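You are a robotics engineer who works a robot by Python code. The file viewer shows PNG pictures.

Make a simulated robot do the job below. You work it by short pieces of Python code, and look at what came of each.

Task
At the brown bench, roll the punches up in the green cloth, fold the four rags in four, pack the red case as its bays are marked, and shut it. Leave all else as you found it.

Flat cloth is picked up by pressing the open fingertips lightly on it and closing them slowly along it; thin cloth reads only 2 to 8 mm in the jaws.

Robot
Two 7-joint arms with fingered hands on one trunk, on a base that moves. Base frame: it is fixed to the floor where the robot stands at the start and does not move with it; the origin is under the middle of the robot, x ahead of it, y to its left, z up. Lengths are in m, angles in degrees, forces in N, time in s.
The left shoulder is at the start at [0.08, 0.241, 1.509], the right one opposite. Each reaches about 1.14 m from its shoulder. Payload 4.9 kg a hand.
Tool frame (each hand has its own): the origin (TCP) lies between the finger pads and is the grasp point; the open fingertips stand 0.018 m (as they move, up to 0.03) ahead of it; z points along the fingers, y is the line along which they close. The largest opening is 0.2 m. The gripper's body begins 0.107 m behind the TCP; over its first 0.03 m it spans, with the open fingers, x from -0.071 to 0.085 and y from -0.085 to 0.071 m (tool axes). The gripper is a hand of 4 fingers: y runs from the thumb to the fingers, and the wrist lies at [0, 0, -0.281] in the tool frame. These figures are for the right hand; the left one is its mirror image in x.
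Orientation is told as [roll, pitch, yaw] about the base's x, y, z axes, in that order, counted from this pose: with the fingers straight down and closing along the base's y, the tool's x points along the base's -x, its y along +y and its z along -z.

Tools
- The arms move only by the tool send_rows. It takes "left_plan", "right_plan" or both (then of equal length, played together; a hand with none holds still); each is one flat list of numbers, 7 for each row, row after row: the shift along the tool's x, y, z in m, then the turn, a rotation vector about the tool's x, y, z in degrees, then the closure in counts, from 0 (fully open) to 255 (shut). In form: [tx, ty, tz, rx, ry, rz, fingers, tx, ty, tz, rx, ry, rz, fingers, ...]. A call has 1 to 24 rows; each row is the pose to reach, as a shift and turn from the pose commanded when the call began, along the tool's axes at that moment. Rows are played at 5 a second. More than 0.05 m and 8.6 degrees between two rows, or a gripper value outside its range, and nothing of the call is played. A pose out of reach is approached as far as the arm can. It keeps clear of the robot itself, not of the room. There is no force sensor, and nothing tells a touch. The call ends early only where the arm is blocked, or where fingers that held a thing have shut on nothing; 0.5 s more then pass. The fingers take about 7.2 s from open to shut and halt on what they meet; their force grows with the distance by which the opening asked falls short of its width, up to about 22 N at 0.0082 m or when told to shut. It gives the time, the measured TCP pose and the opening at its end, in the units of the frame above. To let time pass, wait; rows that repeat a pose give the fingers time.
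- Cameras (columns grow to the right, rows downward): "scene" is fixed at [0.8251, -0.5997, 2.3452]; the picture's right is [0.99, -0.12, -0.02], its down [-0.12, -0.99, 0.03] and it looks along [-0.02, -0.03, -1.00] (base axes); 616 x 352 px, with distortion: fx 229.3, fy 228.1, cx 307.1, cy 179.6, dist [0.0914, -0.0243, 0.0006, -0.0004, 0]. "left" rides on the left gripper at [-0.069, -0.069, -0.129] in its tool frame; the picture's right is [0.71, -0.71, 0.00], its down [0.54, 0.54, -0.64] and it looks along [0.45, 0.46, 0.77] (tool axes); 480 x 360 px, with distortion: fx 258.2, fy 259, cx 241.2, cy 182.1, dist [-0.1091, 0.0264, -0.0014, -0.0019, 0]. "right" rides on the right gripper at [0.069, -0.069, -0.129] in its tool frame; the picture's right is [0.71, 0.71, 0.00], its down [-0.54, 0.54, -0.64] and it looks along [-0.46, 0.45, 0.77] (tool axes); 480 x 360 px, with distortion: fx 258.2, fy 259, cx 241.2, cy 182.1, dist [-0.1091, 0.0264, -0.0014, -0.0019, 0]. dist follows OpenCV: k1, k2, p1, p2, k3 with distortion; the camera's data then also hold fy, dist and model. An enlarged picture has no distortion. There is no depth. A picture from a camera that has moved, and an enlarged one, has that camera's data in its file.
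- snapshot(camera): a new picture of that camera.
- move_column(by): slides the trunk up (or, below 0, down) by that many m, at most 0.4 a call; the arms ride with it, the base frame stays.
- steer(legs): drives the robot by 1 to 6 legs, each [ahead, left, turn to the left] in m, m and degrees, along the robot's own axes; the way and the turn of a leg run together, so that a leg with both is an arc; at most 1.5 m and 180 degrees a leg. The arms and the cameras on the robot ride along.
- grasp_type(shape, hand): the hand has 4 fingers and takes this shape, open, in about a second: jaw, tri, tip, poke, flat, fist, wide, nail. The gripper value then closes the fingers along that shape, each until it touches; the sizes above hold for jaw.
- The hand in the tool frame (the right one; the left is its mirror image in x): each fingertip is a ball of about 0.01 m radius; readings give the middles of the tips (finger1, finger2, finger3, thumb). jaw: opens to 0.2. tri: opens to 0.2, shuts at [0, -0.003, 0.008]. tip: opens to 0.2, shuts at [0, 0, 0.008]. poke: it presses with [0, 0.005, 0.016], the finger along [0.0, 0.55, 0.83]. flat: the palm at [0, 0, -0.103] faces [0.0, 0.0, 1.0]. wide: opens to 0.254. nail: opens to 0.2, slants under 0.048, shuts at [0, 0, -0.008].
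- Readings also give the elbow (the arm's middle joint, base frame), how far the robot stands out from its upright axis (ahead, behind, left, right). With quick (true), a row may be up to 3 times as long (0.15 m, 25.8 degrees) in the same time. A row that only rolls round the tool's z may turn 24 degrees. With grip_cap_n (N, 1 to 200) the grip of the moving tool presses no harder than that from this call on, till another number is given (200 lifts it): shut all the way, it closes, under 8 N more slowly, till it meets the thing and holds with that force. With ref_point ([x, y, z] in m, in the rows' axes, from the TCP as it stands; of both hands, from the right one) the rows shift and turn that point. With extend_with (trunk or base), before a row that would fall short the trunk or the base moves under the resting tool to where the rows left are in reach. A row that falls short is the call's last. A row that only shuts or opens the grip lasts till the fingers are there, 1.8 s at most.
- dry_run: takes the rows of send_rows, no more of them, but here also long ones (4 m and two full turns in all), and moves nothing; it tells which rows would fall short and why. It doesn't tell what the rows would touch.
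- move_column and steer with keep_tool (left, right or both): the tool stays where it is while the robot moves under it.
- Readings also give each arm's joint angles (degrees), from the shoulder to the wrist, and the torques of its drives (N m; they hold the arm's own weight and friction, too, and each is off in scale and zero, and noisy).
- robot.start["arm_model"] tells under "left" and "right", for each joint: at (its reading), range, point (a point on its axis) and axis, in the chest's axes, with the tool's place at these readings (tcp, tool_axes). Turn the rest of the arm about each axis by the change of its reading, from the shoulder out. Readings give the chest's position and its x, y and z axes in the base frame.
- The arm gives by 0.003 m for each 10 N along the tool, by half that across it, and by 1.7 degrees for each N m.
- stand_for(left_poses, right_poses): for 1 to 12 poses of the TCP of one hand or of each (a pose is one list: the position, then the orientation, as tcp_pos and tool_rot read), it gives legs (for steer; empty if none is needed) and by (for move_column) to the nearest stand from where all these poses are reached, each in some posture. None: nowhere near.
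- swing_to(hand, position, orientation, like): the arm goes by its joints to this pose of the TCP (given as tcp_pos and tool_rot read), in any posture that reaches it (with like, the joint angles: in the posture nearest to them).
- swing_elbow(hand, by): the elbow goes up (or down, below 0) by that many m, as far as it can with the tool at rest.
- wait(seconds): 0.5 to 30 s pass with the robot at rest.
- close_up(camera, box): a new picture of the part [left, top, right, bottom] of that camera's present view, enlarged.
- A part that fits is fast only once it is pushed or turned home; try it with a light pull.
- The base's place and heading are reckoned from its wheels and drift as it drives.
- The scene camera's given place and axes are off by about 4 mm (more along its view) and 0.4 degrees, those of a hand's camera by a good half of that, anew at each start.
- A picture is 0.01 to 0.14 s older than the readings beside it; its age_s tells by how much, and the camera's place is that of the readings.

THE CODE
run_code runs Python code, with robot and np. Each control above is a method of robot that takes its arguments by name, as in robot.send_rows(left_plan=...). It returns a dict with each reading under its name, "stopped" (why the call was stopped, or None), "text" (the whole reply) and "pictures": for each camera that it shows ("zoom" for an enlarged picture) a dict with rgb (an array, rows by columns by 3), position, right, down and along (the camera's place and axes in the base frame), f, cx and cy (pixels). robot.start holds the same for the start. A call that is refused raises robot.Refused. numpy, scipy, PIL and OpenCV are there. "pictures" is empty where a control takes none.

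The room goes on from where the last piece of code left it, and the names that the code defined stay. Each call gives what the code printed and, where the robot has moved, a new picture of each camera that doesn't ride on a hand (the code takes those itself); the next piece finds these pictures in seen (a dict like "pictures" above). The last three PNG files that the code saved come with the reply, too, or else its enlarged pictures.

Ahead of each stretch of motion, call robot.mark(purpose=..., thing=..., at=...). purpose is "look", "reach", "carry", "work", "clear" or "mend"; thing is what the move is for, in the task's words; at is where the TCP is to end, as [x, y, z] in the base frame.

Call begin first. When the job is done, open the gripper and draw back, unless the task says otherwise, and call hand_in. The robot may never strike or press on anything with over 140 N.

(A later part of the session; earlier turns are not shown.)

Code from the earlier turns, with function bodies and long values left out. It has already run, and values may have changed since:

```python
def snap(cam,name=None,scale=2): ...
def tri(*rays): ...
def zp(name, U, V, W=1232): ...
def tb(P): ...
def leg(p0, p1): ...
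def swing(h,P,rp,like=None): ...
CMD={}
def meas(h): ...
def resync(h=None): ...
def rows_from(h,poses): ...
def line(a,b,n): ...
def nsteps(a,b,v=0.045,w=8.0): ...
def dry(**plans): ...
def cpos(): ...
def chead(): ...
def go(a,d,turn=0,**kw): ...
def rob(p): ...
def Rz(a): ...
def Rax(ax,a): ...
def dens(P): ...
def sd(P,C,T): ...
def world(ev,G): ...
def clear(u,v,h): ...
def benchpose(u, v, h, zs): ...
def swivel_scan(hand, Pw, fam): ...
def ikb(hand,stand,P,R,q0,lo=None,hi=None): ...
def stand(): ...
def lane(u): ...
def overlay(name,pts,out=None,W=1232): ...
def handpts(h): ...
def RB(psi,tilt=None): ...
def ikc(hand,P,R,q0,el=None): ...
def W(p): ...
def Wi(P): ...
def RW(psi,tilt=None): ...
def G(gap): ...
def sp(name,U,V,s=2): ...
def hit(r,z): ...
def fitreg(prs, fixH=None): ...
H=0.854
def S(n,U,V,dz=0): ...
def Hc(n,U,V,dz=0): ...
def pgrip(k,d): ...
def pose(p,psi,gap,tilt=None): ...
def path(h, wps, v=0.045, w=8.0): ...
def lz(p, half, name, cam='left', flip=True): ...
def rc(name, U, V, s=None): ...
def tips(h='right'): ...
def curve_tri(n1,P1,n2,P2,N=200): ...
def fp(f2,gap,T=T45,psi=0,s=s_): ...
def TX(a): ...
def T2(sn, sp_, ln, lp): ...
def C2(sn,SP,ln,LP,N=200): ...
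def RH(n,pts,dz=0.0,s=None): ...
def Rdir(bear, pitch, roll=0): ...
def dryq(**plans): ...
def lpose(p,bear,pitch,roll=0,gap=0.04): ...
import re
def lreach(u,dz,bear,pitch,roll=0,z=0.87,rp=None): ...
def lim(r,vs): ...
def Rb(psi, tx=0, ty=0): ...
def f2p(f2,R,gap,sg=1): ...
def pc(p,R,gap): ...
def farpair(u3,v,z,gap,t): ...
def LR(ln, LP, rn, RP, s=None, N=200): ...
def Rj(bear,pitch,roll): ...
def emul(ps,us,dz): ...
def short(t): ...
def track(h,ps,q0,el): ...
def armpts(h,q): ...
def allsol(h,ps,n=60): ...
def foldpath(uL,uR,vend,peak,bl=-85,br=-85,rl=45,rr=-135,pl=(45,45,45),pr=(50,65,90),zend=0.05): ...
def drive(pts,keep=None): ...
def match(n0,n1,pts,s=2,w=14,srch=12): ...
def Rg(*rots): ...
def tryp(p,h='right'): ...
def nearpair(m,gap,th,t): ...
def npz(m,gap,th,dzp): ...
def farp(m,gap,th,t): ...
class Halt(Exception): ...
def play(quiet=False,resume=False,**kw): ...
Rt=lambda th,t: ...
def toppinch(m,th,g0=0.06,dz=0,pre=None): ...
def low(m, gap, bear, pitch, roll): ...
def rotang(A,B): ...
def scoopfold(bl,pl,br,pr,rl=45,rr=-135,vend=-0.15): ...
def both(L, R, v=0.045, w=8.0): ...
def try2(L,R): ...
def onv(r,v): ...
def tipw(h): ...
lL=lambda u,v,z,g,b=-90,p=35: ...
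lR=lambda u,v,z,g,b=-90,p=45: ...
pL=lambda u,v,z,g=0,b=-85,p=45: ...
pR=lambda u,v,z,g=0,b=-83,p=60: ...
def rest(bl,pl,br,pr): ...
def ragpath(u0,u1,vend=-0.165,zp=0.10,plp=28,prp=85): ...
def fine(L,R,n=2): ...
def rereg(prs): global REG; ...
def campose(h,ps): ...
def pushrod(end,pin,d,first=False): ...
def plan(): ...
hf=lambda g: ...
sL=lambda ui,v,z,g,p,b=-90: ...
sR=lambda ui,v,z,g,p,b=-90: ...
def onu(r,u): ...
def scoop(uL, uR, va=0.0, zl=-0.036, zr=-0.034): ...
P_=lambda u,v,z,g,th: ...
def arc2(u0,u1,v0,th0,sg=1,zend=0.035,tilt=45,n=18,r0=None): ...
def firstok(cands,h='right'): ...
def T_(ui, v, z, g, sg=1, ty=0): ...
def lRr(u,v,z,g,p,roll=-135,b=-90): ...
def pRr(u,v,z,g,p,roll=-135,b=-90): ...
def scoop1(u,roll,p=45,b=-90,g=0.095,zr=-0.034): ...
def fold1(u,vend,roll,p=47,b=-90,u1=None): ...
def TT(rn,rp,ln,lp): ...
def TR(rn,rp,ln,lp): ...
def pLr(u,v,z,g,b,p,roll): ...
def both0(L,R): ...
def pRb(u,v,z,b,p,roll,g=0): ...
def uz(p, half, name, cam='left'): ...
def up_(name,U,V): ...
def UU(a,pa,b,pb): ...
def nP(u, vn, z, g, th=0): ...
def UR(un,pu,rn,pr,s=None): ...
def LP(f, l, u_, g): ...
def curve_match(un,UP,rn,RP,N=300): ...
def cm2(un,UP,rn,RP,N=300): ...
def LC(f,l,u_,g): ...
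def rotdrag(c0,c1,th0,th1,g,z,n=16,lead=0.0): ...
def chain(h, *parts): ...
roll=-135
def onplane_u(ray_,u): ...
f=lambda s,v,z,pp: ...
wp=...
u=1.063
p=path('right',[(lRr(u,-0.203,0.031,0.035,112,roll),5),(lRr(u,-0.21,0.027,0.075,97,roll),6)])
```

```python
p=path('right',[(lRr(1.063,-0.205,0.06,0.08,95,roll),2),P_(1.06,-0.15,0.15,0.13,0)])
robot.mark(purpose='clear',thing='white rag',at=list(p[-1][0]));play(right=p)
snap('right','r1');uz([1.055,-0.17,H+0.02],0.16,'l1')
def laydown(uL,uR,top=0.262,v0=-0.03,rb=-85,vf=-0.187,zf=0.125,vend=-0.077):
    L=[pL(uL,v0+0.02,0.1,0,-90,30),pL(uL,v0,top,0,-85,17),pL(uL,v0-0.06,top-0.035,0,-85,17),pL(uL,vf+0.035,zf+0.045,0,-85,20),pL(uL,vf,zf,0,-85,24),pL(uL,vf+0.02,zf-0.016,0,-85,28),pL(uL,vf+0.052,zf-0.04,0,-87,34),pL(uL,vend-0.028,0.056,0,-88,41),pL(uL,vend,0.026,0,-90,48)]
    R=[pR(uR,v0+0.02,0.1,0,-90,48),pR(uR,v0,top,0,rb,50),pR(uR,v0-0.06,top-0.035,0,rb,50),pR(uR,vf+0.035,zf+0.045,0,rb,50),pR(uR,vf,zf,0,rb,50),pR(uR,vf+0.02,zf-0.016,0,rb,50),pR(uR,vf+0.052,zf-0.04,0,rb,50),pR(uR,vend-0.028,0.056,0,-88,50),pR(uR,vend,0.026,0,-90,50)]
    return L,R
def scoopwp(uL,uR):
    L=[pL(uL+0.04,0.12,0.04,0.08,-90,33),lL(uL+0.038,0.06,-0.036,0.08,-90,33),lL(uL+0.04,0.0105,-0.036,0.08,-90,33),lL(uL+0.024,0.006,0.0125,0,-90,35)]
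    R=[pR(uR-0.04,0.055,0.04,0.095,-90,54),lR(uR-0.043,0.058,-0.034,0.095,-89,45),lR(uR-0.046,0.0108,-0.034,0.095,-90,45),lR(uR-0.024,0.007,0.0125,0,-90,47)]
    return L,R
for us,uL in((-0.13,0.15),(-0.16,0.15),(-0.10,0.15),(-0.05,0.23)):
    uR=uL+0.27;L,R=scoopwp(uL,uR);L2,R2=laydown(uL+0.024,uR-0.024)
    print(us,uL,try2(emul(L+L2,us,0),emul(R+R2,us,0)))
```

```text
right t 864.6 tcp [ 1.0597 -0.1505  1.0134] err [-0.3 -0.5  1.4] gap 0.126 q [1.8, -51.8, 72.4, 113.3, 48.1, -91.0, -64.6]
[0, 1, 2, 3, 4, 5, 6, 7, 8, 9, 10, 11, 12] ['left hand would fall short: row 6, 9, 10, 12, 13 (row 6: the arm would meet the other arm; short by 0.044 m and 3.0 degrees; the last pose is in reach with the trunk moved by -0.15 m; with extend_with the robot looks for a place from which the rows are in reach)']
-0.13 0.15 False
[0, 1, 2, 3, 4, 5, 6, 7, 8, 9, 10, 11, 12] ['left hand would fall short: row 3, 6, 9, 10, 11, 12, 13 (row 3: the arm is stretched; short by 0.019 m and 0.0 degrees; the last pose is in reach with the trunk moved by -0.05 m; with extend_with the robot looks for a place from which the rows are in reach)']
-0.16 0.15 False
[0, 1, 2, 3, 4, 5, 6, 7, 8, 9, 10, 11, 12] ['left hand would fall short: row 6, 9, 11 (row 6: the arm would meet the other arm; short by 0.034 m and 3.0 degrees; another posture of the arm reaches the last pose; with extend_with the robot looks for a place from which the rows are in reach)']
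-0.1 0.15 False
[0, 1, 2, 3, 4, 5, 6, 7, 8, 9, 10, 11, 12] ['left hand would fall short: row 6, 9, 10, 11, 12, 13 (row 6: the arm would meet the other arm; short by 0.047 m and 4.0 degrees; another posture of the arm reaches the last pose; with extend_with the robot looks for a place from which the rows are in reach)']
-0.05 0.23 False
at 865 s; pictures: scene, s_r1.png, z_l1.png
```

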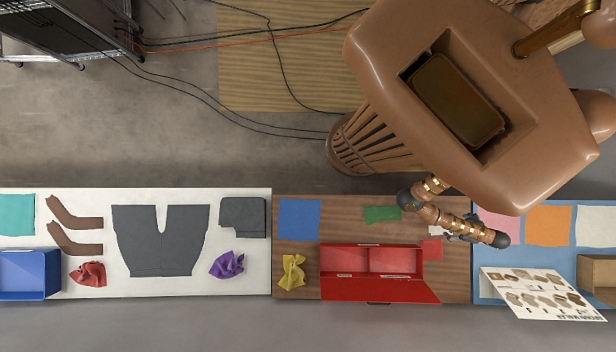

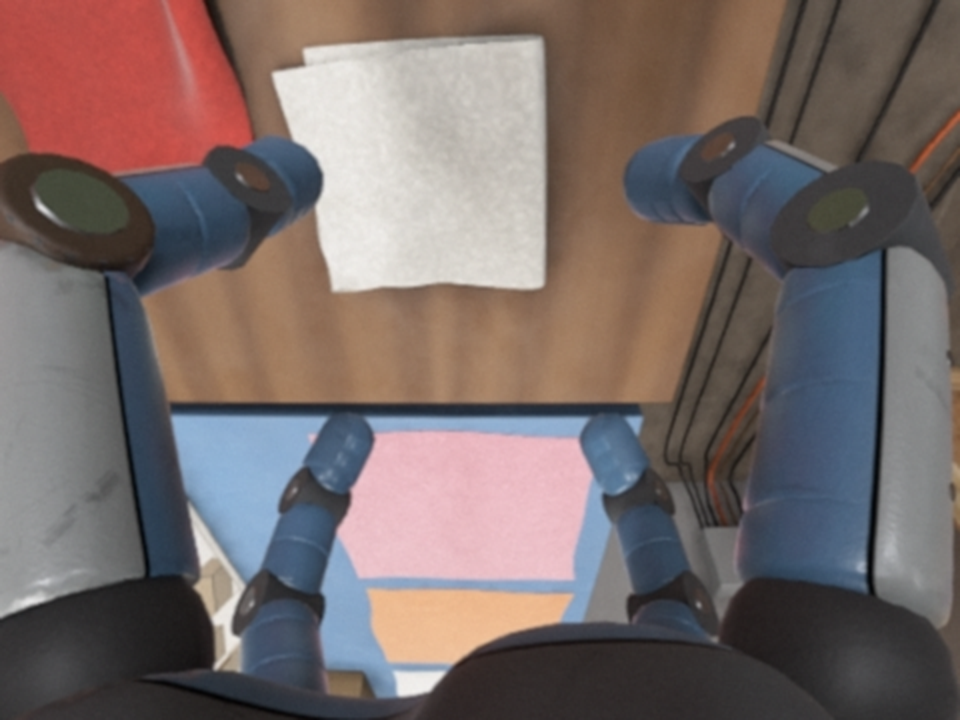

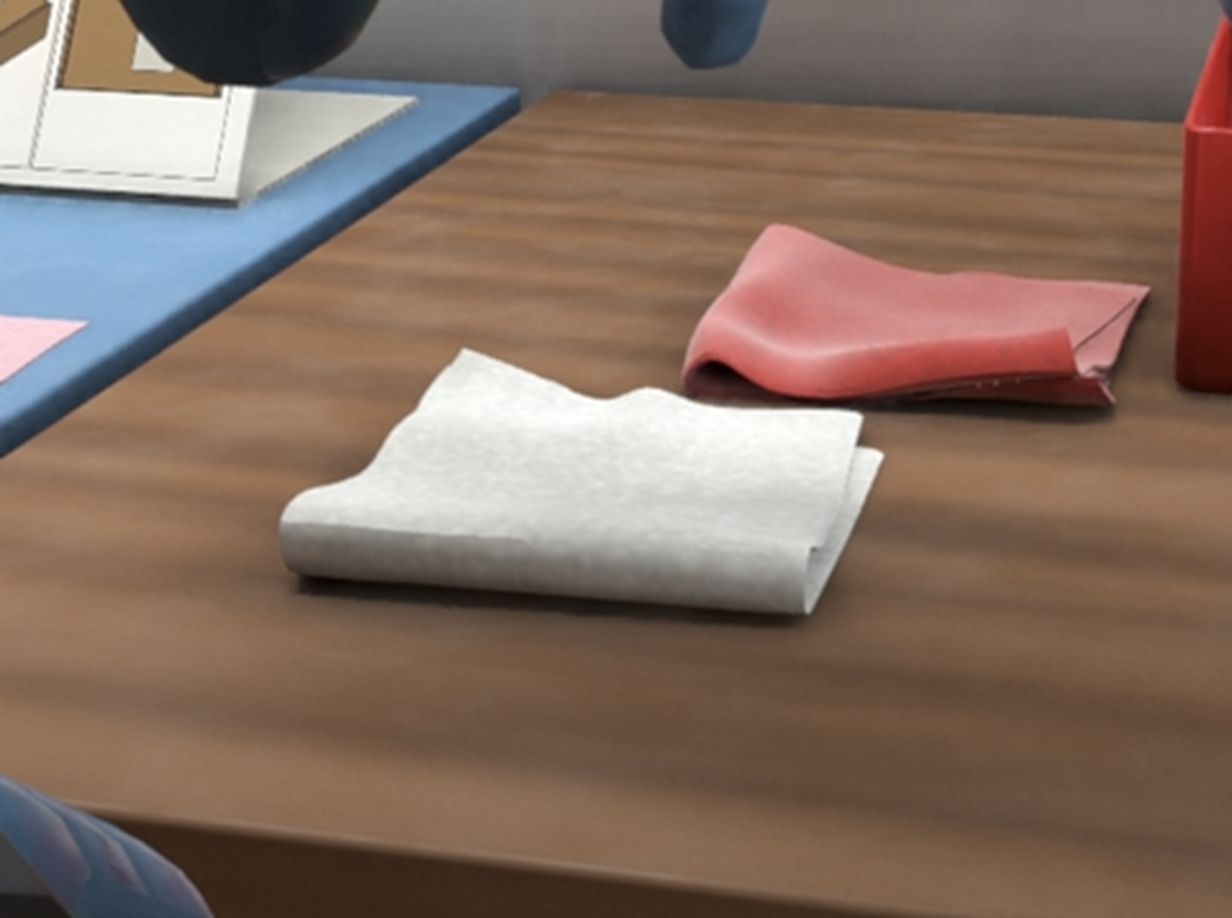

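```python
def res2(L,R):
    t=dryq(left=L,right=R);out=[]
    for x in t:
        if 'every row' in x:return 'OK'
        m=re.match(r'(\w+) hand would fall short: row ([\d, ]+) \(row \d+: ([^;]*); short by ([\d.]+) m and ([\d.]+)',x)
        if m:out.append(m.groups())
    return out or t
def laydown(uL,uR,top=0.255,v0=-0.03,rb=-85,rp=50,lb=-85,lp=17,vf=-0.187,zf=0.125,vend=-0.077,rr=-135):
    L=[pL(uL,v0+0.02,0.1,0,-90,30),pL(uL,v0,top,0,lb,lp),pL(uL,v0-0.06,top-0.035,0,lb,lp),pL(uL,vf+0.035,zf+0.045,0,lb,20),pL(uL,vf,zf,0,lb,22),pL(uL,vf+0.02,zf-0.016,0,lb,25),pL(uL,vf+0.052,zf-0.04,0,lb,28),pL(uL,vend-0.028,0.056,0,lb,33),pL(uL,vend,0.026,0,lb,40)]
    r=lambda v,z,b,p:pRb(uR,v,z,b,p,rr)
    R=[r(v0+0.02,0.1,-90,48),r(v0,top,rb,rp),r(v0-0.06,top-0.035,rb,rp),r(vf+0.035,zf+0.045,rb,50),r(vf,zf,rb,50),r(vf+0.02,zf-0.016,rb,50),r(vf+0.052,zf-0.04,rb,50),r(vend-0.028,0.056,-88,50),r(vend,0.026,-90,50)]
    return L,R
for us in(-0.10,):
  for du in(0.21,0.24,0.27):
    for dz in(0,0.05):
      for kw in(dict(),dict(v0=-0.07),dict(lp=8),dict(rb=-100,rp=40)):
        uL=us+du;uR=uL+0.27;L,R=scoopwp(uL,uR);L2,R2=laydown(uL+0.024,uR-0.024,**kw)
        print(us,du,dz,kw,res2(emul(L+L2,us,dz),emul(R+R2,us,dz)))
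```

```text
-0.1 0.21 0 {} [('left', '6, 13', 'the arm would meet the other arm', '0.005', '0.0')]
-0.1 0.21 0 {'v0': -0.07} [('left', '13', 'the arm would meet the other arm', '0.021', '4.0')]
-0.1 0.21 0 {'lp': 8} [('left', '13', 'the arm would meet the other arm', '0.021', '4.0')]
-0.1 0.21 0 {'rb': -100, 'rp': 40} [('left', '6, 7', 'the arm would meet the other arm', '0.083', '8.0'), ('right', '6', 'the arm would meet the other arm', '0.03', '3.0')]
-0.1 0.21 0.05 {} [('left', '6, 7, 12', 'the arm would meet the other arm', '0.072', '6.0')]
-0.1 0.21 0.05 {'v0': -0.07} [('left', '6', 'the arm would meet the other arm', '0.042', '3.0')]
-0.1 0.21 0.05 {'lp': 8} [('left', '6, 7, 12', 'the arm would meet the other arm', '0.059', '9.0')]
-0.1 0.21 0.05 {'rb': -100, 'rp': 40} [('left', '6', 'the arm would meet the other arm', '0.107', '10.0'), ('right', '6', 'the arm would meet the other arm', '0.069', '6.0')]
-0.1 0.24 0 {} [('left', '6, 9, 13', 'the arm would meet the other arm', '0.022', '2.0')]
-0.1 0.24 0 {'v0': -0.07} [('left', '9, 13', 'the arm is stretched', '0.005', '0.0')]
-0.1 0.24 0 {'lp': 8} [('left', '9, 13', 'the arm is stretched', '0.005', '0.0')]
-0.1 0.24 0 {'rb': -100, 'rp': 40} [('left', '6, 7, 9', 'the arm would meet the other arm', '0.089', '8.0'), ('right', '6', 'the arm would meet the other arm', '0.03', '3.0')]
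-0.1 0.24 0.05 {} [('left', '6, 7', 'the arm would meet the other arm', '0.089', '8.0')]
-0.1 0.24 0.05 {'v0': -0.07} [('left', '6, 7, 12', 'the arm would meet the other arm', '0.059', '5.0')]
-0.1 0.24 0.05 {'lp': 8} [('left', '6, 7, 8, 9', 'the arm would meet the other arm', '0.073', '11.0')]
-0.1 0.24 0.05 {'rb': -100, 'rp': 40} [('left', '6', 'the arm would meet the other arm', '0.114', '10.0'), ('right', '6', 'the arm would meet the other arm', '0.069', '6.0')]
-0.1 0.27 0 {} [('left', '6, 9, 10, 13', 'the arm would meet the other arm', '0.033', '3.0')]
-0.1 0.27 0 {'v0': -0.07} [('left', '9, 10, 13', 'the arm is stretched', '0.019', '1.0')]
-0.1 0.27 0 {'lp': 8} [('left', '6, 9, 10, 13', 'the arm would meet the other arm', '0.006', '1.0')]
-0.1 0.27 0 {'rb': -100, 'rp': 40} [('left', '6, 7, 9, 10', 'the arm would meet the other arm', '0.098', '9.0'), ('right', '6', 'the arm would meet the other arm', '0.03', '3.0')]
-0.1 0.27 0.05 {} [('left', '6', 'the arm would meet the other arm', '0.1', '9.0')]
-0.1 0.27 0.05 {'v0': -0.07} [('left', '6, 7, 12', 'the arm would meet the other arm', '0.07', '6.0')]
-0.1 0.27 0.05 {'lp': 8} [('left', '6, 8', 'the arm would meet the other arm', '0.09', '13.0')]
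-0.1 0.27 0.05 {'rb': -100, 'rp': 40} [('left', '6', 'the arm would meet the other arm', '0.119', '10.0'), ('right', '6', 'the arm would meet the other arm', '0.069', '5.0')]
at 865 s; pictures: scene
```

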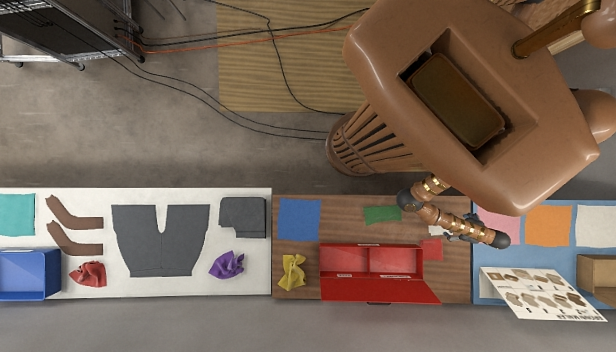

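```python
us=-0.08
for du in(0.21,0.23):
  for lb,lpe,rbe,rpe in((-85,40,-90,42),(-85,40,-80,50),(-78,40,-90,50),(-85,32,-90,50),(-85,48,-90,50),(-95,40,-90,50),(-85,40,-90,58)):
        uL=us+du;uR=uL+0.27;L,R=scoopwp(uL,uR);L2,R2=laydown(uL+0.024,uR-0.024,v0=-0.06)
        L2[-1]=pL(uL+0.024,-0.077,0.026,0,lb,lpe);R2[-1]=pR(uR-0.024,-0.077,0.026,0,rbe,rpe)
        print(du,lb,lpe,rbe,rpe,res2(emul(L+L2,us,0),emul(R+R2,us,0)))
```

```text
0.21 -85 40 -90 42 [('left', '13', 'the arm would meet the other arm', '0.031', '5.0')]
0.21 -85 40 -80 50 OK
0.21 -78 40 -90 50 OK
0.21 -85 32 -90 50 OK
0.21 -85 48 -90 50 [('left', '13', 'the arm would meet the other arm', '0.036', '14.0')]
0.21 -95 40 -90 50 OK
0.21 -85 40 -90 58 OK
0.23 -85 40 -90 42 [('left', '13', 'the arm would meet the other arm', '0.031', '5.0')]
0.23 -85 40 -80 50 OK
0.23 -78 40 -90 50 OK
0.23 -85 32 -90 50 OK
0.23 -85 48 -90 50 [('left', '13', 'the arm would meet the other arm', '0.038', '14.0')]
0.23 -95 40 -90 50 OK
0.23 -85 40 -90 58 OK
at 865 s; pictures: scene
```

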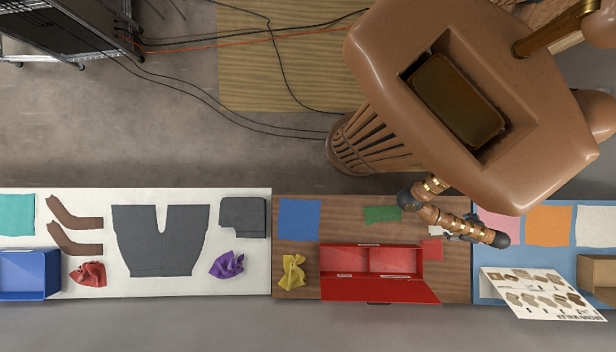

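```python
def res1(P,h='right'):
    t=dryq(**{h:P});out=[]
    for x in t:
        if 'every row' in x:return 'OK'
        m=re.match(r'(\w+) hand would fall short: row ([\d, ]+) \(row \d+: ([^;]*); short by ([\d.]+) m and ([\d.]+)',x)
        if m:out.append(m.groups())
    return out or t
us=-0.08
print(res1(emul([P_(0.2,-0.145,0.05,0.16,-2.8),P_(0.2,-0.145,0.007,0.16,-2.8),P_(0.31,-0.085,0.007,0.16,0),P_(0.33,-0.06,0.07,0.12,0),pR(0.38,0.055,0.04,0.095,-90,54)],us,0)))
def fold2wp(u,vf=-0.24,roll=-135):
    f=lambda v,z,pp:pRr(u,v,z,0,pp,roll)
    return [f(-0.003,0.04,56),f(-0.028,0.074,70),f(-0.075,0.094,83),f(-0.13,0.092,93),f(vf+0.068,0.068,101),f(vf+0.048,0.046,114),f(vf+0.04,0.026,122)]
for u in(0.44,0.5,0.51):
    A=[P_(0.285,-0.125,0.03,0.115,90)]+rotdrag((0.285,-0.125),(u,-0.105),90,0,0.115,0.007,4)
    B=[pRr(u,-0.02,0.07,0.095,75,roll),pRr(u,0.05,0.04,0.095,54,roll),lRr(u,0.052,-0.039,0.1,46,roll)]+[x[0] for x in scoop1(u,roll,46)][1::2]+fold2wp(u)
    print(u,res1(emul(A+B,us,0)))
print(stand(),lane(-0.08),[clear(*lane(x)) for x in(0.5,0.3,0.1,-0.08)])
```

```text
OK
0.44 [('right', '18', 'the arm is stretched', '0.006', '2.0')]
0.5 [('right', '18', 'the arm is stretched', '0.017', '6.0')]
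0.51 [('right', '18', 'the arm is stretched', '0.017', '6.0')]
[ 0.6936  0.4052 43.1674] [-0.08    0.4635 35.8693] [array([0.075 , 0.0617, 0.0619]), array([0.0742, 0.0607, 0.0611]), array([0.0747, 0.0611, 0.0615]), array([0.0765, 0.0621, 0.0628])]
at 865 s; pictures: scene
```

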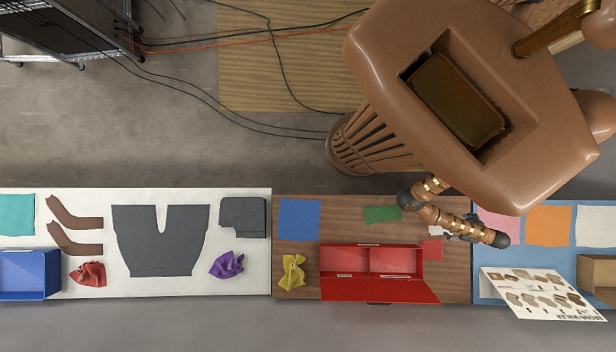

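```python
def along(p0,p1,n=8):
    l=leg(p0,p1);out=[]
    for s in np.linspace(0,1,n+1):
        th=np.radians(l[2])*s;d=np.array(l[:2])*s
        if abs(th)>1e-6:d=np.array([[np.sin(th),-(1-np.cos(th))],[1-np.cos(th),np.sin(th)]])/th@d
        q=np.r_[np.array(p0[:2])+Rz(p0[2])[:2,:2]@d,p0[2]+l[2]*s];out.append(np.r_[q,clear(*q)])
    return np.array(out).round(3)
print(along(stand(),lane(-0.08)));print(along(stand(),lane(0.25),4));print(along(lane(0.25),lane(-0.08),4))
```

```text
[[ 0.694  0.405 43.167  0.079  0.061  0.062]
 [ 0.597  0.407 42.255  0.075  0.06   0.066]
 [ 0.5    0.411 41.343  0.074  0.057  0.069]
 [ 0.403  0.416 40.431  0.073  0.055  0.071]
 [ 0.306  0.422 39.518  0.073  0.054  0.071]
 [ 0.209  0.43  38.606  0.074  0.053  0.069]
 [ 0.113  0.44  37.694  0.075  0.055  0.067]
 [ 0.016  0.451 36.782  0.076  0.058  0.065]
 [-0.08   0.463 35.869  0.076  0.062  0.063]]
[[ 0.694  0.405 43.167  0.079  0.061  0.062]
 [ 0.583  0.409 42.688  0.077  0.06   0.063]
 [ 0.472  0.414 42.208  0.076  0.059  0.063]
 [ 0.361  0.42  41.728  0.075  0.059  0.062]
 [ 0.25   0.427 41.249  0.074  0.061  0.061]]
[[ 0.25   0.427 41.249  0.074  0.061  0.061]
 [ 0.167  0.433 39.904  0.073  0.061  0.063]
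 [ 0.085  0.441 38.559  0.074  0.061  0.064]
 [ 0.002  0.451 37.214  0.075  0.062  0.063]
 [-0.08   0.463 35.869  0.076  0.062  0.063]]
at 865 s; pictures: none, as the robot has not moved
```

```python
robot.mark(purpose='reach',thing='blue rag',at=list(W([0.2,-0.145,H+0.15])))
drive([lane(0.25),lane(-0.08)])
print(Wi(CMD['right'][0]),Wi(CMD['left'][0]))
snap('right','r1');snap('left','l1');lz([0.25,-0.25,H],0.36,'w0','scene')
```

```text
[[-0.314, 0.314, -1.919], [-0.235, 0.234, -5.379]] 4.3 stand [-0.0896  0.459  36.2978] [0.0708 0.0702 0.0664] None
[ 0.2101 -0.1395  1.013 ] [0.1002 0.3028 1.0608]
at 869 s; pictures: scene, s_r1.png, s_l1.png, z_w0.png
```

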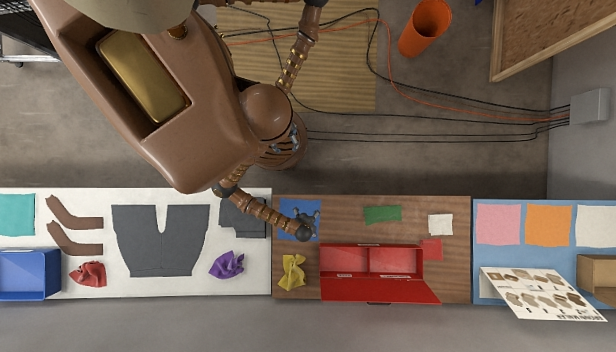

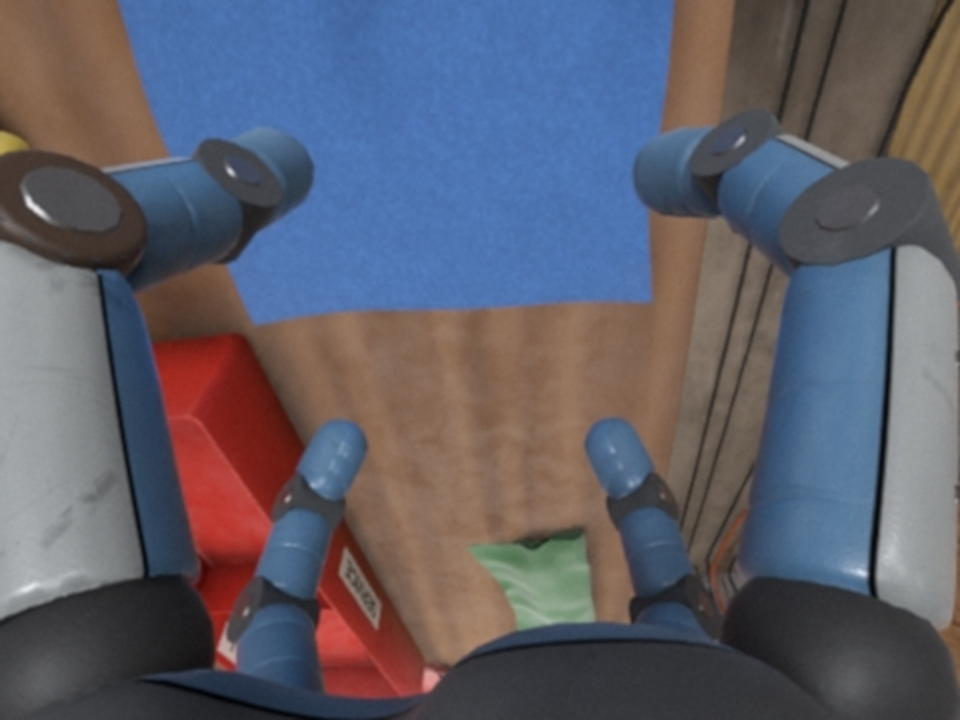

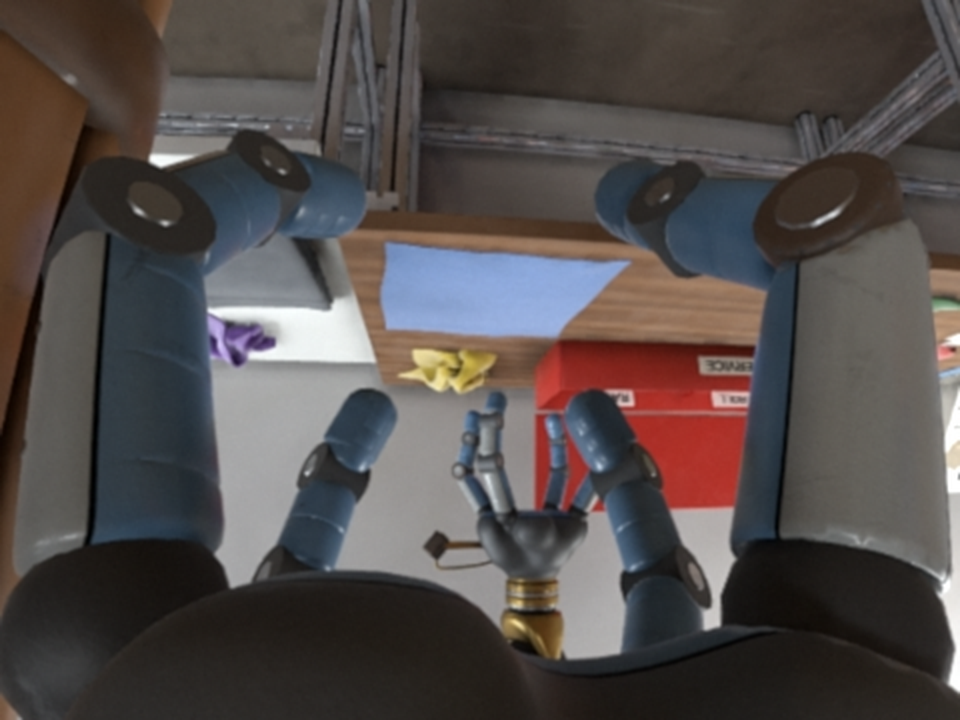

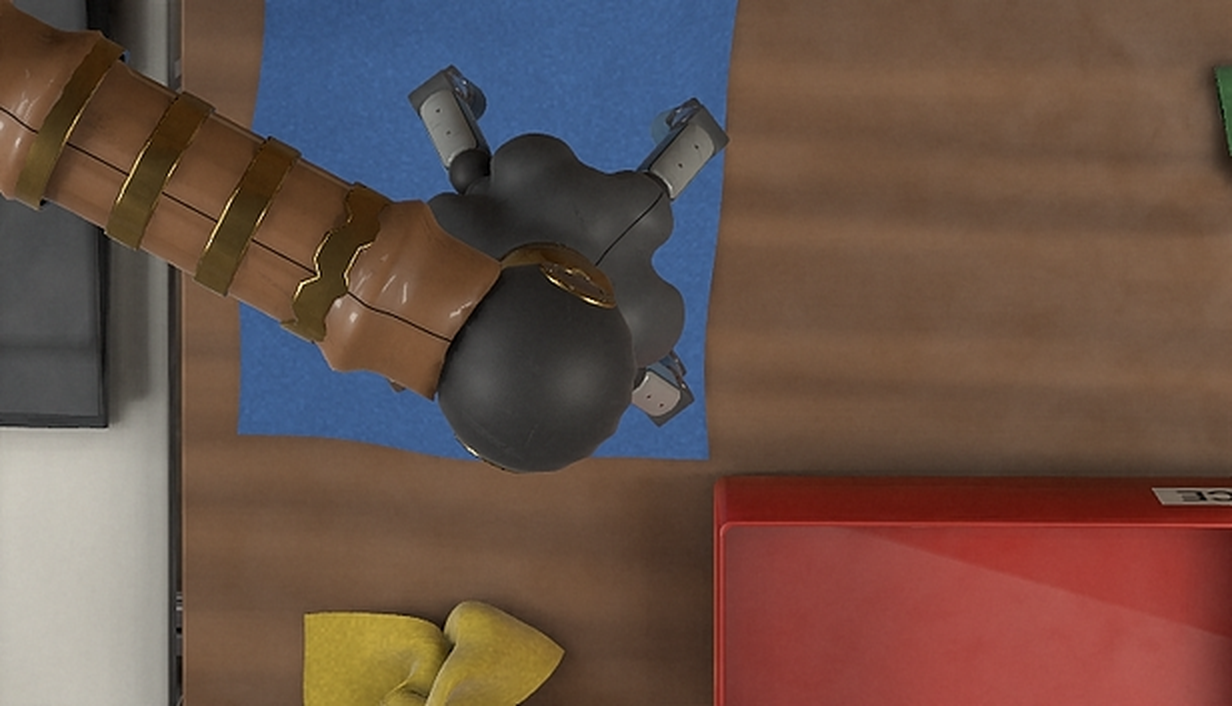

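```python
B=[S('all',*q,0.001) for q in [(100,72),(350,85),(334,336),(85,323)]];print(np.round(B,4),S('w0',709,459),S('w0',239,434))
rereg([(rc('r1',651,302,2),B[1]),(rc('r1',254,325,2),B[2]),(sp('l1',386,242,2),B[0]),(sp('l1',631,261,2),B[1]),(sp('l1',559,337,2),B[2]),(sp('l1',385,329,2),B[3])])
RH('r1',[(651,302),(254,325),(730,20),(700,280),(660,560)],0,2)
print(stand(),Wi(CMD['right'][0]));print(tipw('right'))
```

```text
[[ 0.0479 -0.0203  0.855 ]
 [ 0.3152 -0.0333  0.855 ]
 [ 0.2989 -0.3038  0.855 ]
 [ 0.031  -0.2914  0.855 ]] [ 0.2997 -0.3053  0.854 ] [ 0.0304 -0.2925  0.854 ]
[0.0175 0.0001 0.1956] [0.5 0.8 1.2 1.1 1.3 1. ]
(651, 302) [ 0.3161 -0.0336]
(254, 325) [ 0.3006 -0.3057]
(730, 20) [ 0.1543 -0.0046]
(700, 280) [ 0.3025 -0.0023]
(660, 560) [0.6626 0.0083]
[-0.0896  0.459  36.2978] [ 0.215  -0.1345  1.013 ]
[[ 0.17   -0.0766  0.1506]
 [ 0.2728 -0.0894  0.1511]
 [ 0.2607 -0.1942  0.151 ]
 [ 0.1555 -0.18    0.151 ]]
at 869 s; pictures: none, as the robot has not moved
```

```python
c0=(0.198,-0.147);c1=(0.298,-0.087);g=0.15;z=0.0062
p=path('right',[(P_(*c0,0.03,g,-2.75),4),(P_(*c0,0.013,g,-2.75),2),(P_(*c0,z,g,-2.75),2)])
robot.mark(purpose='reach',thing='blue rag',at=list(p[-1][0]))
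play(right=p,grip_cap_n=12);print(tipw('right'))
p=rotdrag(c0,c1,-2.75,0,g,z,9)
robot.mark(purpose='work',thing='blue rag',at=list(p[-1][0]))
play(right=p);print(tipw('right'))
snap('right','r1');uz([0.27,-0.05,H],0.2,'l1');lz([0.27,-0.1,H],0.3,'w0','scene')
```

```text
right t 870.7 tcp [ 0.2008 -0.1466  0.8694] err [2.8 0.1 1.2] gap 0.1464 q [-0.2, -47.6, 65.4, 94.6, 44.0, -75.6, -75.6]
[[ 0.1423 -0.0847  0.0078]
 [ 0.2622 -0.089   0.0076]
 [ 0.2575 -0.2089  0.0069]
 [ 0.1377 -0.2045  0.0075]]
right t 872.8 tcp [ 0.3005 -0.087   0.8694] err [ 2.5 -0.2  1.2] gap 0.1494 q [-6.9, -42.2, 64.5, 98.7, 38.1, -80.0, -67.1]
[[ 0.2409 -0.0265  0.0071]
 [ 0.3608 -0.0263  0.0078]
 [ 0.361  -0.1468  0.0073]
 [ 0.2402 -0.1477  0.0077]]
at 873 s; pictures: scene, s_r1.png, z_l1.png, z_w0.png
```

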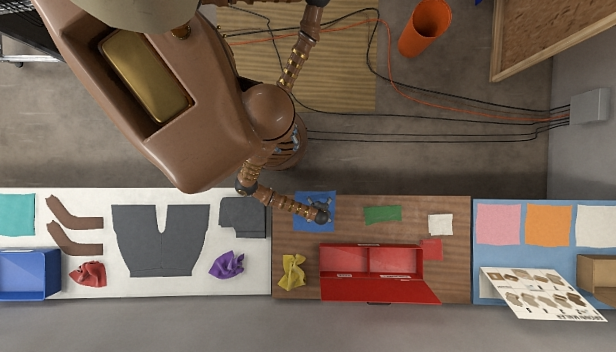

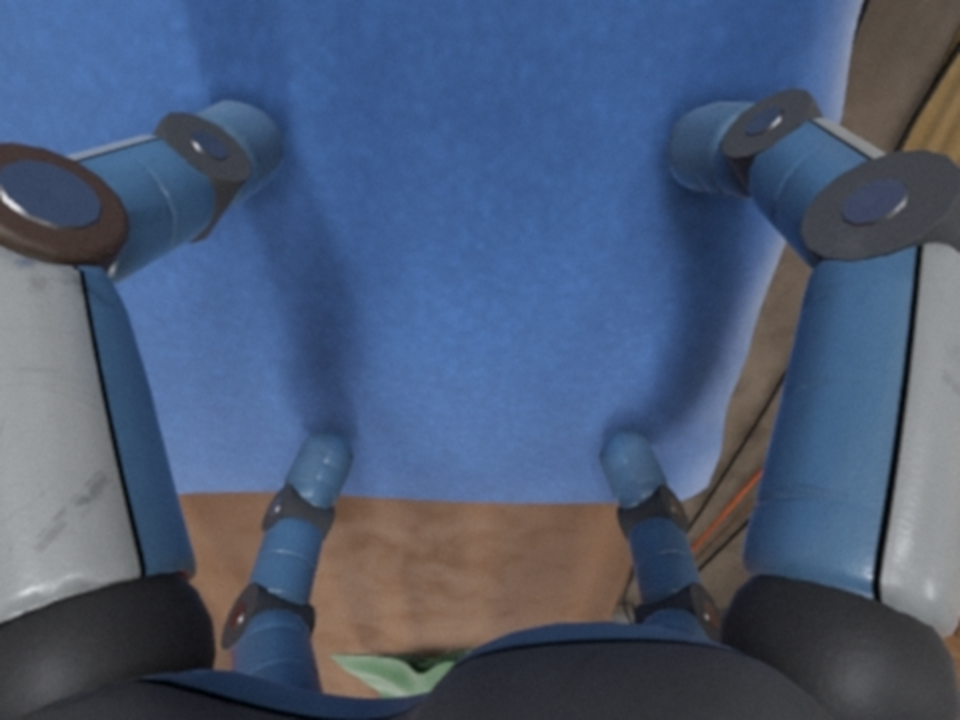

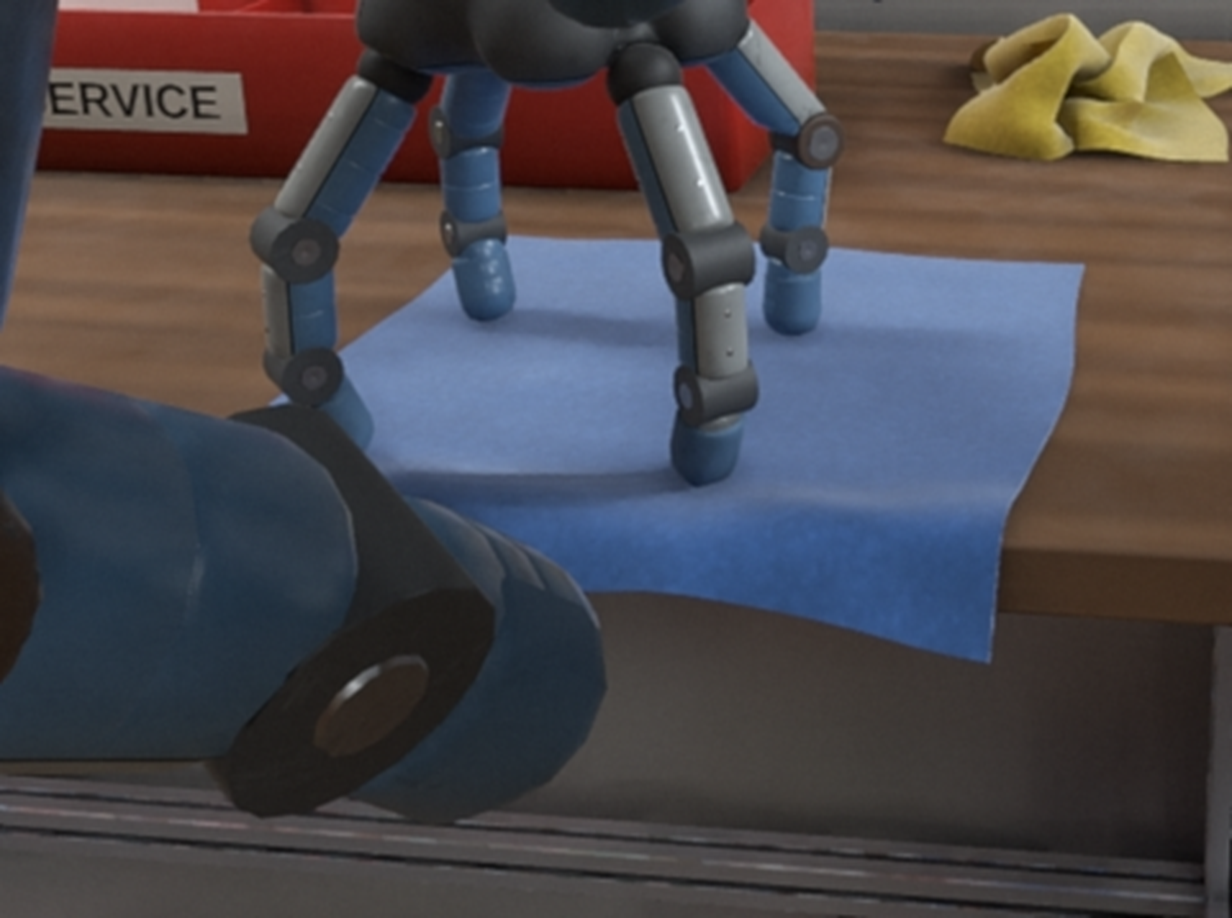

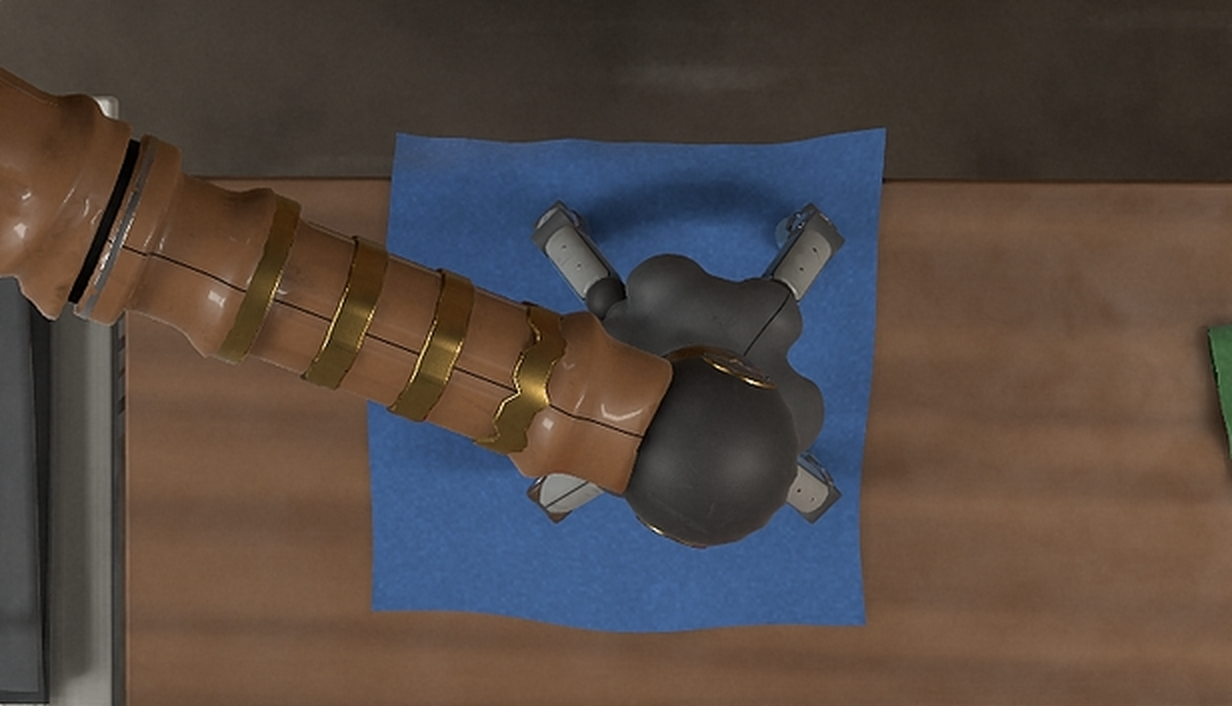

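```python
T2('w0',(397,133),'l1',(990,661));T2('w0',(372,610),'l1',(1083,265))
for q in [(397,133),(885,128),(372,610),(865,625),(630,632),(640,142),(390,178),(882,180),(1100,182),(250,177)]:print(q,S('w0',*q).round(4))
for q in [(1005,550),(1200,557)]:print(Wi(hit(up_('l1',*q),H)))
RH('r1',[(695,505),(620,610)],0,2)
```

```text
[ 0.1437  0.0224 -0.0282] 0.0008
[ 0.1326 -0.2368 -0.0018] 0.0001
(397, 133) [0.1464 0.0248 0.854 ]
(885, 128) [0.4108 0.0283 0.854 ]
(372, 610) [ 0.1326 -0.2363  0.854 ]
(865, 625) [ 0.4014 -0.2431  0.854 ]
(630, 632) [ 0.2735 -0.2476  0.854 ]
(640, 142) [0.2782 0.0203 0.854 ]
(390, 178) [0.1425 0.0003 0.854 ]
(882, 180) [0.4093 0.     0.854 ]
(1100, 182) [ 0.5271 -0.0007  0.854 ]
(250, 177) [0.0663 0.0006 0.854 ]
[0.1401 0.0087 0.854 ]
[0.0836 0.0063 0.854 ]
(695, 505) [0.4109 0.0176]
(620, 610) [0.5255 0.0016]
at 873 s; pictures: none, as the robot has not moved
```

```python
uL,uR=0.1435,0.409
L=[pL(0.12,0.27,0.17,0.09,-83,50),pL(0.15,0.2,0.1,0.08,-87,42),pL(uL+0.04,0.11,0.03,0.08,-90,33),lL(uL+0.04,0.06,-0.042,0.08,-90,33)]
R=[(P_(0.302,-0.085,0.04,0.14,0),2),pR(0.345,-0.02,0.075,0.115,-90,75),pR(uR-0.045,0.055,0.04,0.104,-90,54),lR(uR-0.047,0.058,-0.041,0.104,-89,45)]
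Lp,Rp=both(L,R)
if try2(Lp,Rp):
    robot.mark(purpose='reach',thing='blue rag',at=list(Rp[-1][0]));play(left=Lp,right=Rp)
    snap('right','r1');snap('left','l1');lz([0.27,-0.1,H],0.3,'w0','scene')
```

```text
left t 876.0 tcp [0.1861 0.0465 0.8456] err [ 2.5 -1.5 -0.1] gap 0.0777 q [-48.7, 43.2, -106.2, 52.7, -0.8, 5.8, 7.3]
right t 876.0 tcp [0.365  0.0325 0.8482] err [ 2.5 -0.7 -1.2] gap 0.1038 q [-10.8, -33.5, 30.2, 102.3, -26.2, -88.4, -22.7]
at 876 s; pictures: scene, s_r1.png, s_l1.png, z_w0.png
```

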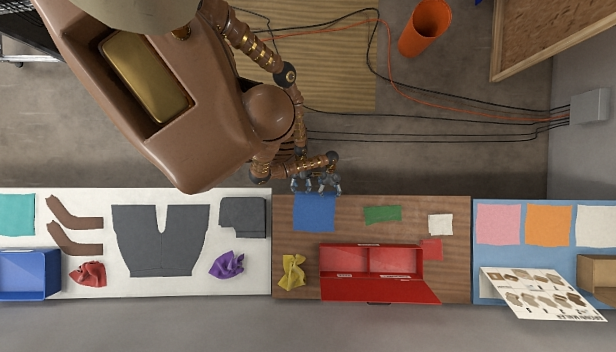

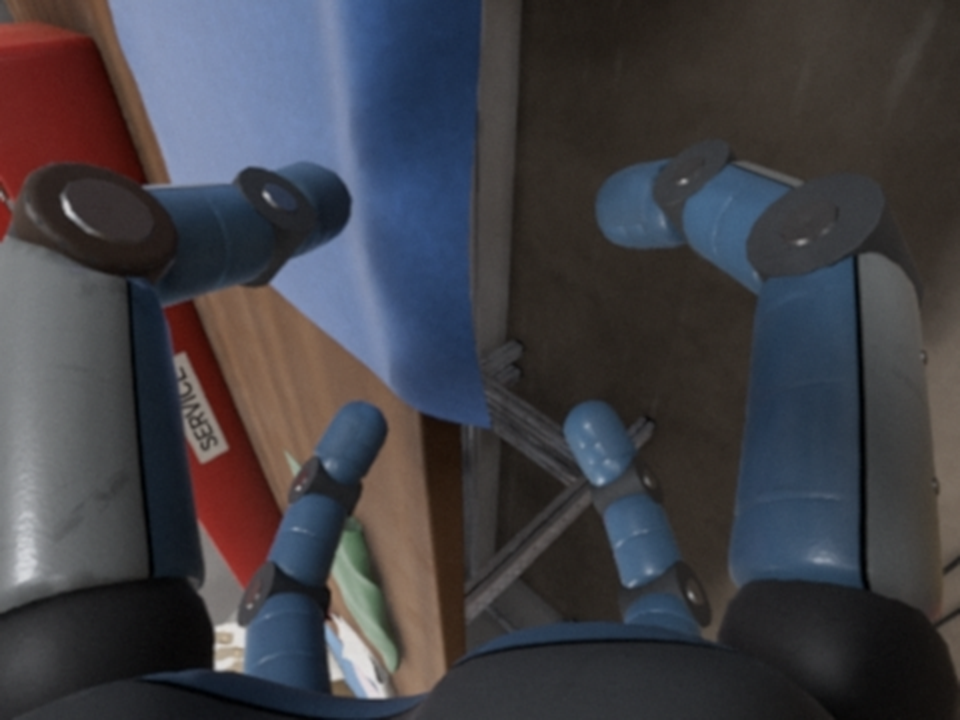

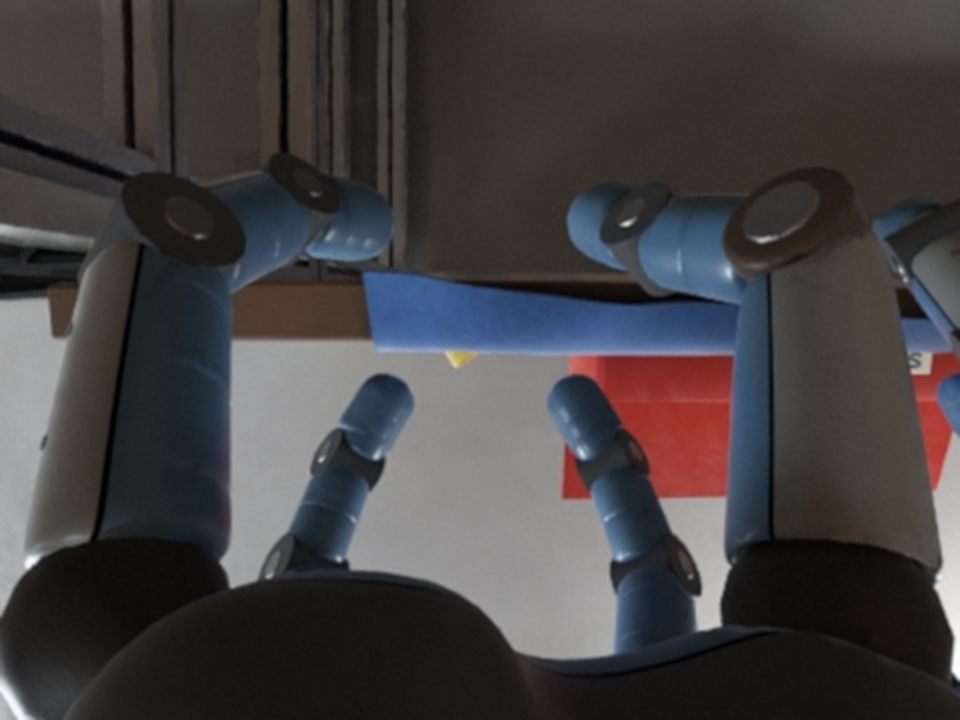

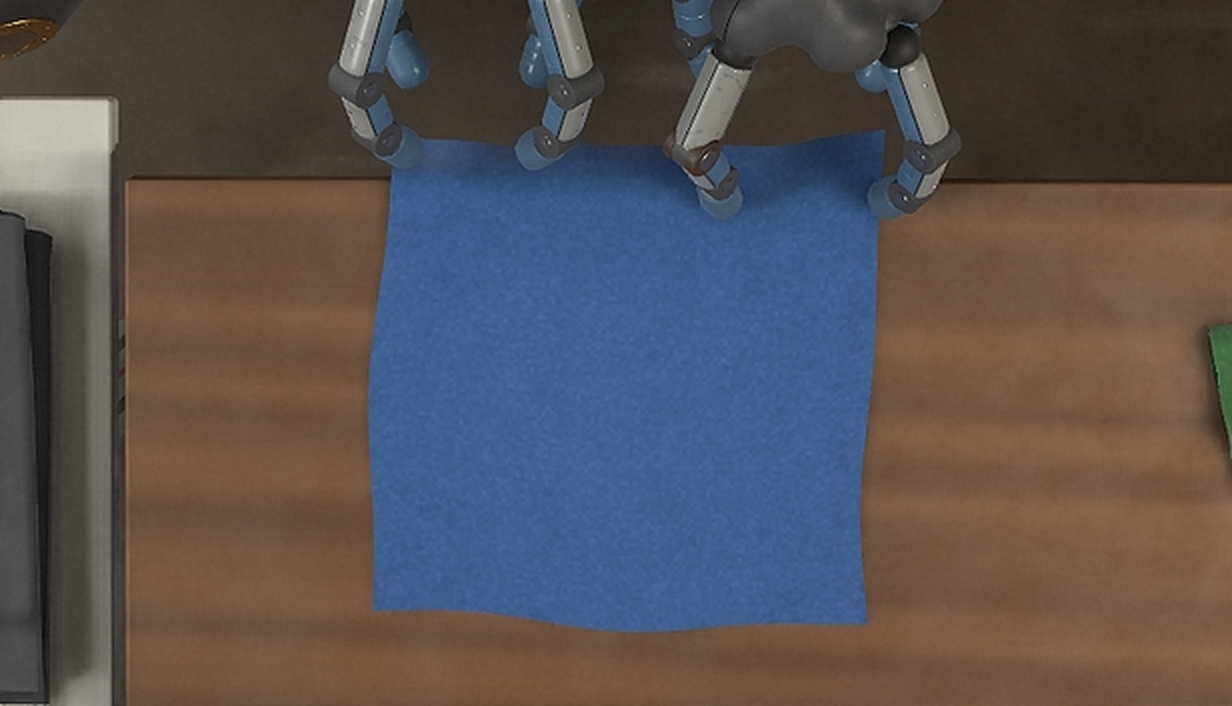

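```python
resync()
RH('r1',[(418,420),(430,540),(445,670),(460,440,-0.025),(465,610,-0.025)],0,2)
o,d=zp('w0',885,129);a=W(tb(o));b=W(tb(o+d));X,e=tri((a,b-a),rc('r1',490,428,2));print(Wi(X)-[0,0,H],e)
o,d=zp('w0',397,133);a=W(tb(o));b=W(tb(o+d));X,e=tri((a,b-a),sp('l1',363,272,2));print(Wi(X)-[0,0,H],e)
for q in [(100,337),(350,339),(300,283),(100,282),(50,286),(52,337)]:
    o,d=sp('l1',*q,2);a=Wi(o);b=Wi(o+d);t=(0.001-a[1])/(b[1]-a[1]);print(q,(a+t*(b-a)-[0,0,H]).round(4))
print(tipw('left'),tipw('right'))
```

```text
(418, 420) [0.4157 0.0039]
(430, 540) [0.5068 0.0037]
(445, 670) [0.703  0.0048]
(460, 440, -0.025) [0.4498 0.0012]
(465, 610, -0.025) [0.6346 0.0024]
[ 0.4132  0.0274 -0.0163] [0.0011243545544146714, 0.0011243545544147029]
[ 0.1438  0.0225 -0.0299] [0.0005677612418722558, 0.0005677612418721372]
(100, 337) [ 0.0238  0.001  -0.0053]
(350, 339) [ 0.1324  0.001  -0.0044]
(300, 283) [ 0.1125  0.001  -0.0269]
(100, 282) [ 0.0256  0.001  -0.0284]
(50, 286) [ 0.002  0.001 -0.027]
(52, 337) [ 0.001   0.001  -0.0054]
[[ 0.1514  0.0582 -0.0419]
 [ 0.1506  0.02    0.0167]
 [ 0.2203  0.0211  0.0155]
 [ 0.2214  0.0586 -0.0431]] [[ 0.3215  0.0562 -0.0419]
 [ 0.4085  0.0584 -0.0424]
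 [ 0.409  -0.0033  0.0194]
 [ 0.3216 -0.0052  0.0199]]
at 876 s; pictures: none, as the robot has not moved
```

```python
def scoop2(uL,uR,va=0.0,zl=-0.042,zr=-0.038,gl=0.08,gr=0.1):
    oL=lambda uo,v,z,g,p:lL(uo+hf(g),va+v,z,g,-90,p);oR=lambda uo,v,z,g,p:lR(uo-hf(g),va+v,z,g,-90,p)
    L=[(oL(uL+0.006,0.03,zl,gl,33),2),(oL(uL+0.006,0.0105,zl,gl,33),2),(oL(uL+0.006,0.0115,-0.024,0.078,33),2),(oL(uL+0.008,0.0118,-0.003,0.058,33),5),(oL(uL+0.012,0.010,0.009,0.034,33),5),(oL(uL+0.017,0.006,0.0125,0.0,35),7)]
    R=[oR(uR-0.006,0.03,zr,gr,45),oR(uR-0.006,0.0108,zr,gr,45),oR(uR-0.006,0.0118,-0.022,0.09,45),oR(uR-0.008,0.012,-0.002,0.063,45),oR(uR-0.012,0.011,0.009,0.036,45),oR(uR-0.017,0.007,0.0125,0.0,47)]
    return both(L,R)
Lp,Rp=scoop2(0.1435,0.411,va=0.001,zl=-0.042,zr=-0.038)
if try2(Lp,Rp):
    robot.mark(purpose='reach',thing='blue rag',at=list(Rp[-1][0]));play(left=Lp,right=Rp,grip_cap_n=12,resume=True)
    snap('right','r1');snap('left','l1');lz([0.27,-0.1,H],0.3,'w0','scene')
```

```text
left t 881.8 tcp [0.1678 0.0108 0.877 ] err [0.7 1.1 0.4] gap 0.0243 q [-52.3, 47.9, -108.8, 57.6, 2.1, -1.3, 11.6]
right t 881.8 tcp [0.3871 0.0097 0.8782] err [-0.   1.2  1.3] gap 0.0 q [-11.0, -33.0, 36.2, 105.6, -22.9, -89.2, -28.8]
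at 882 s; pictures: scene, s_r1.png, s_l1.png, z_w0.png
```

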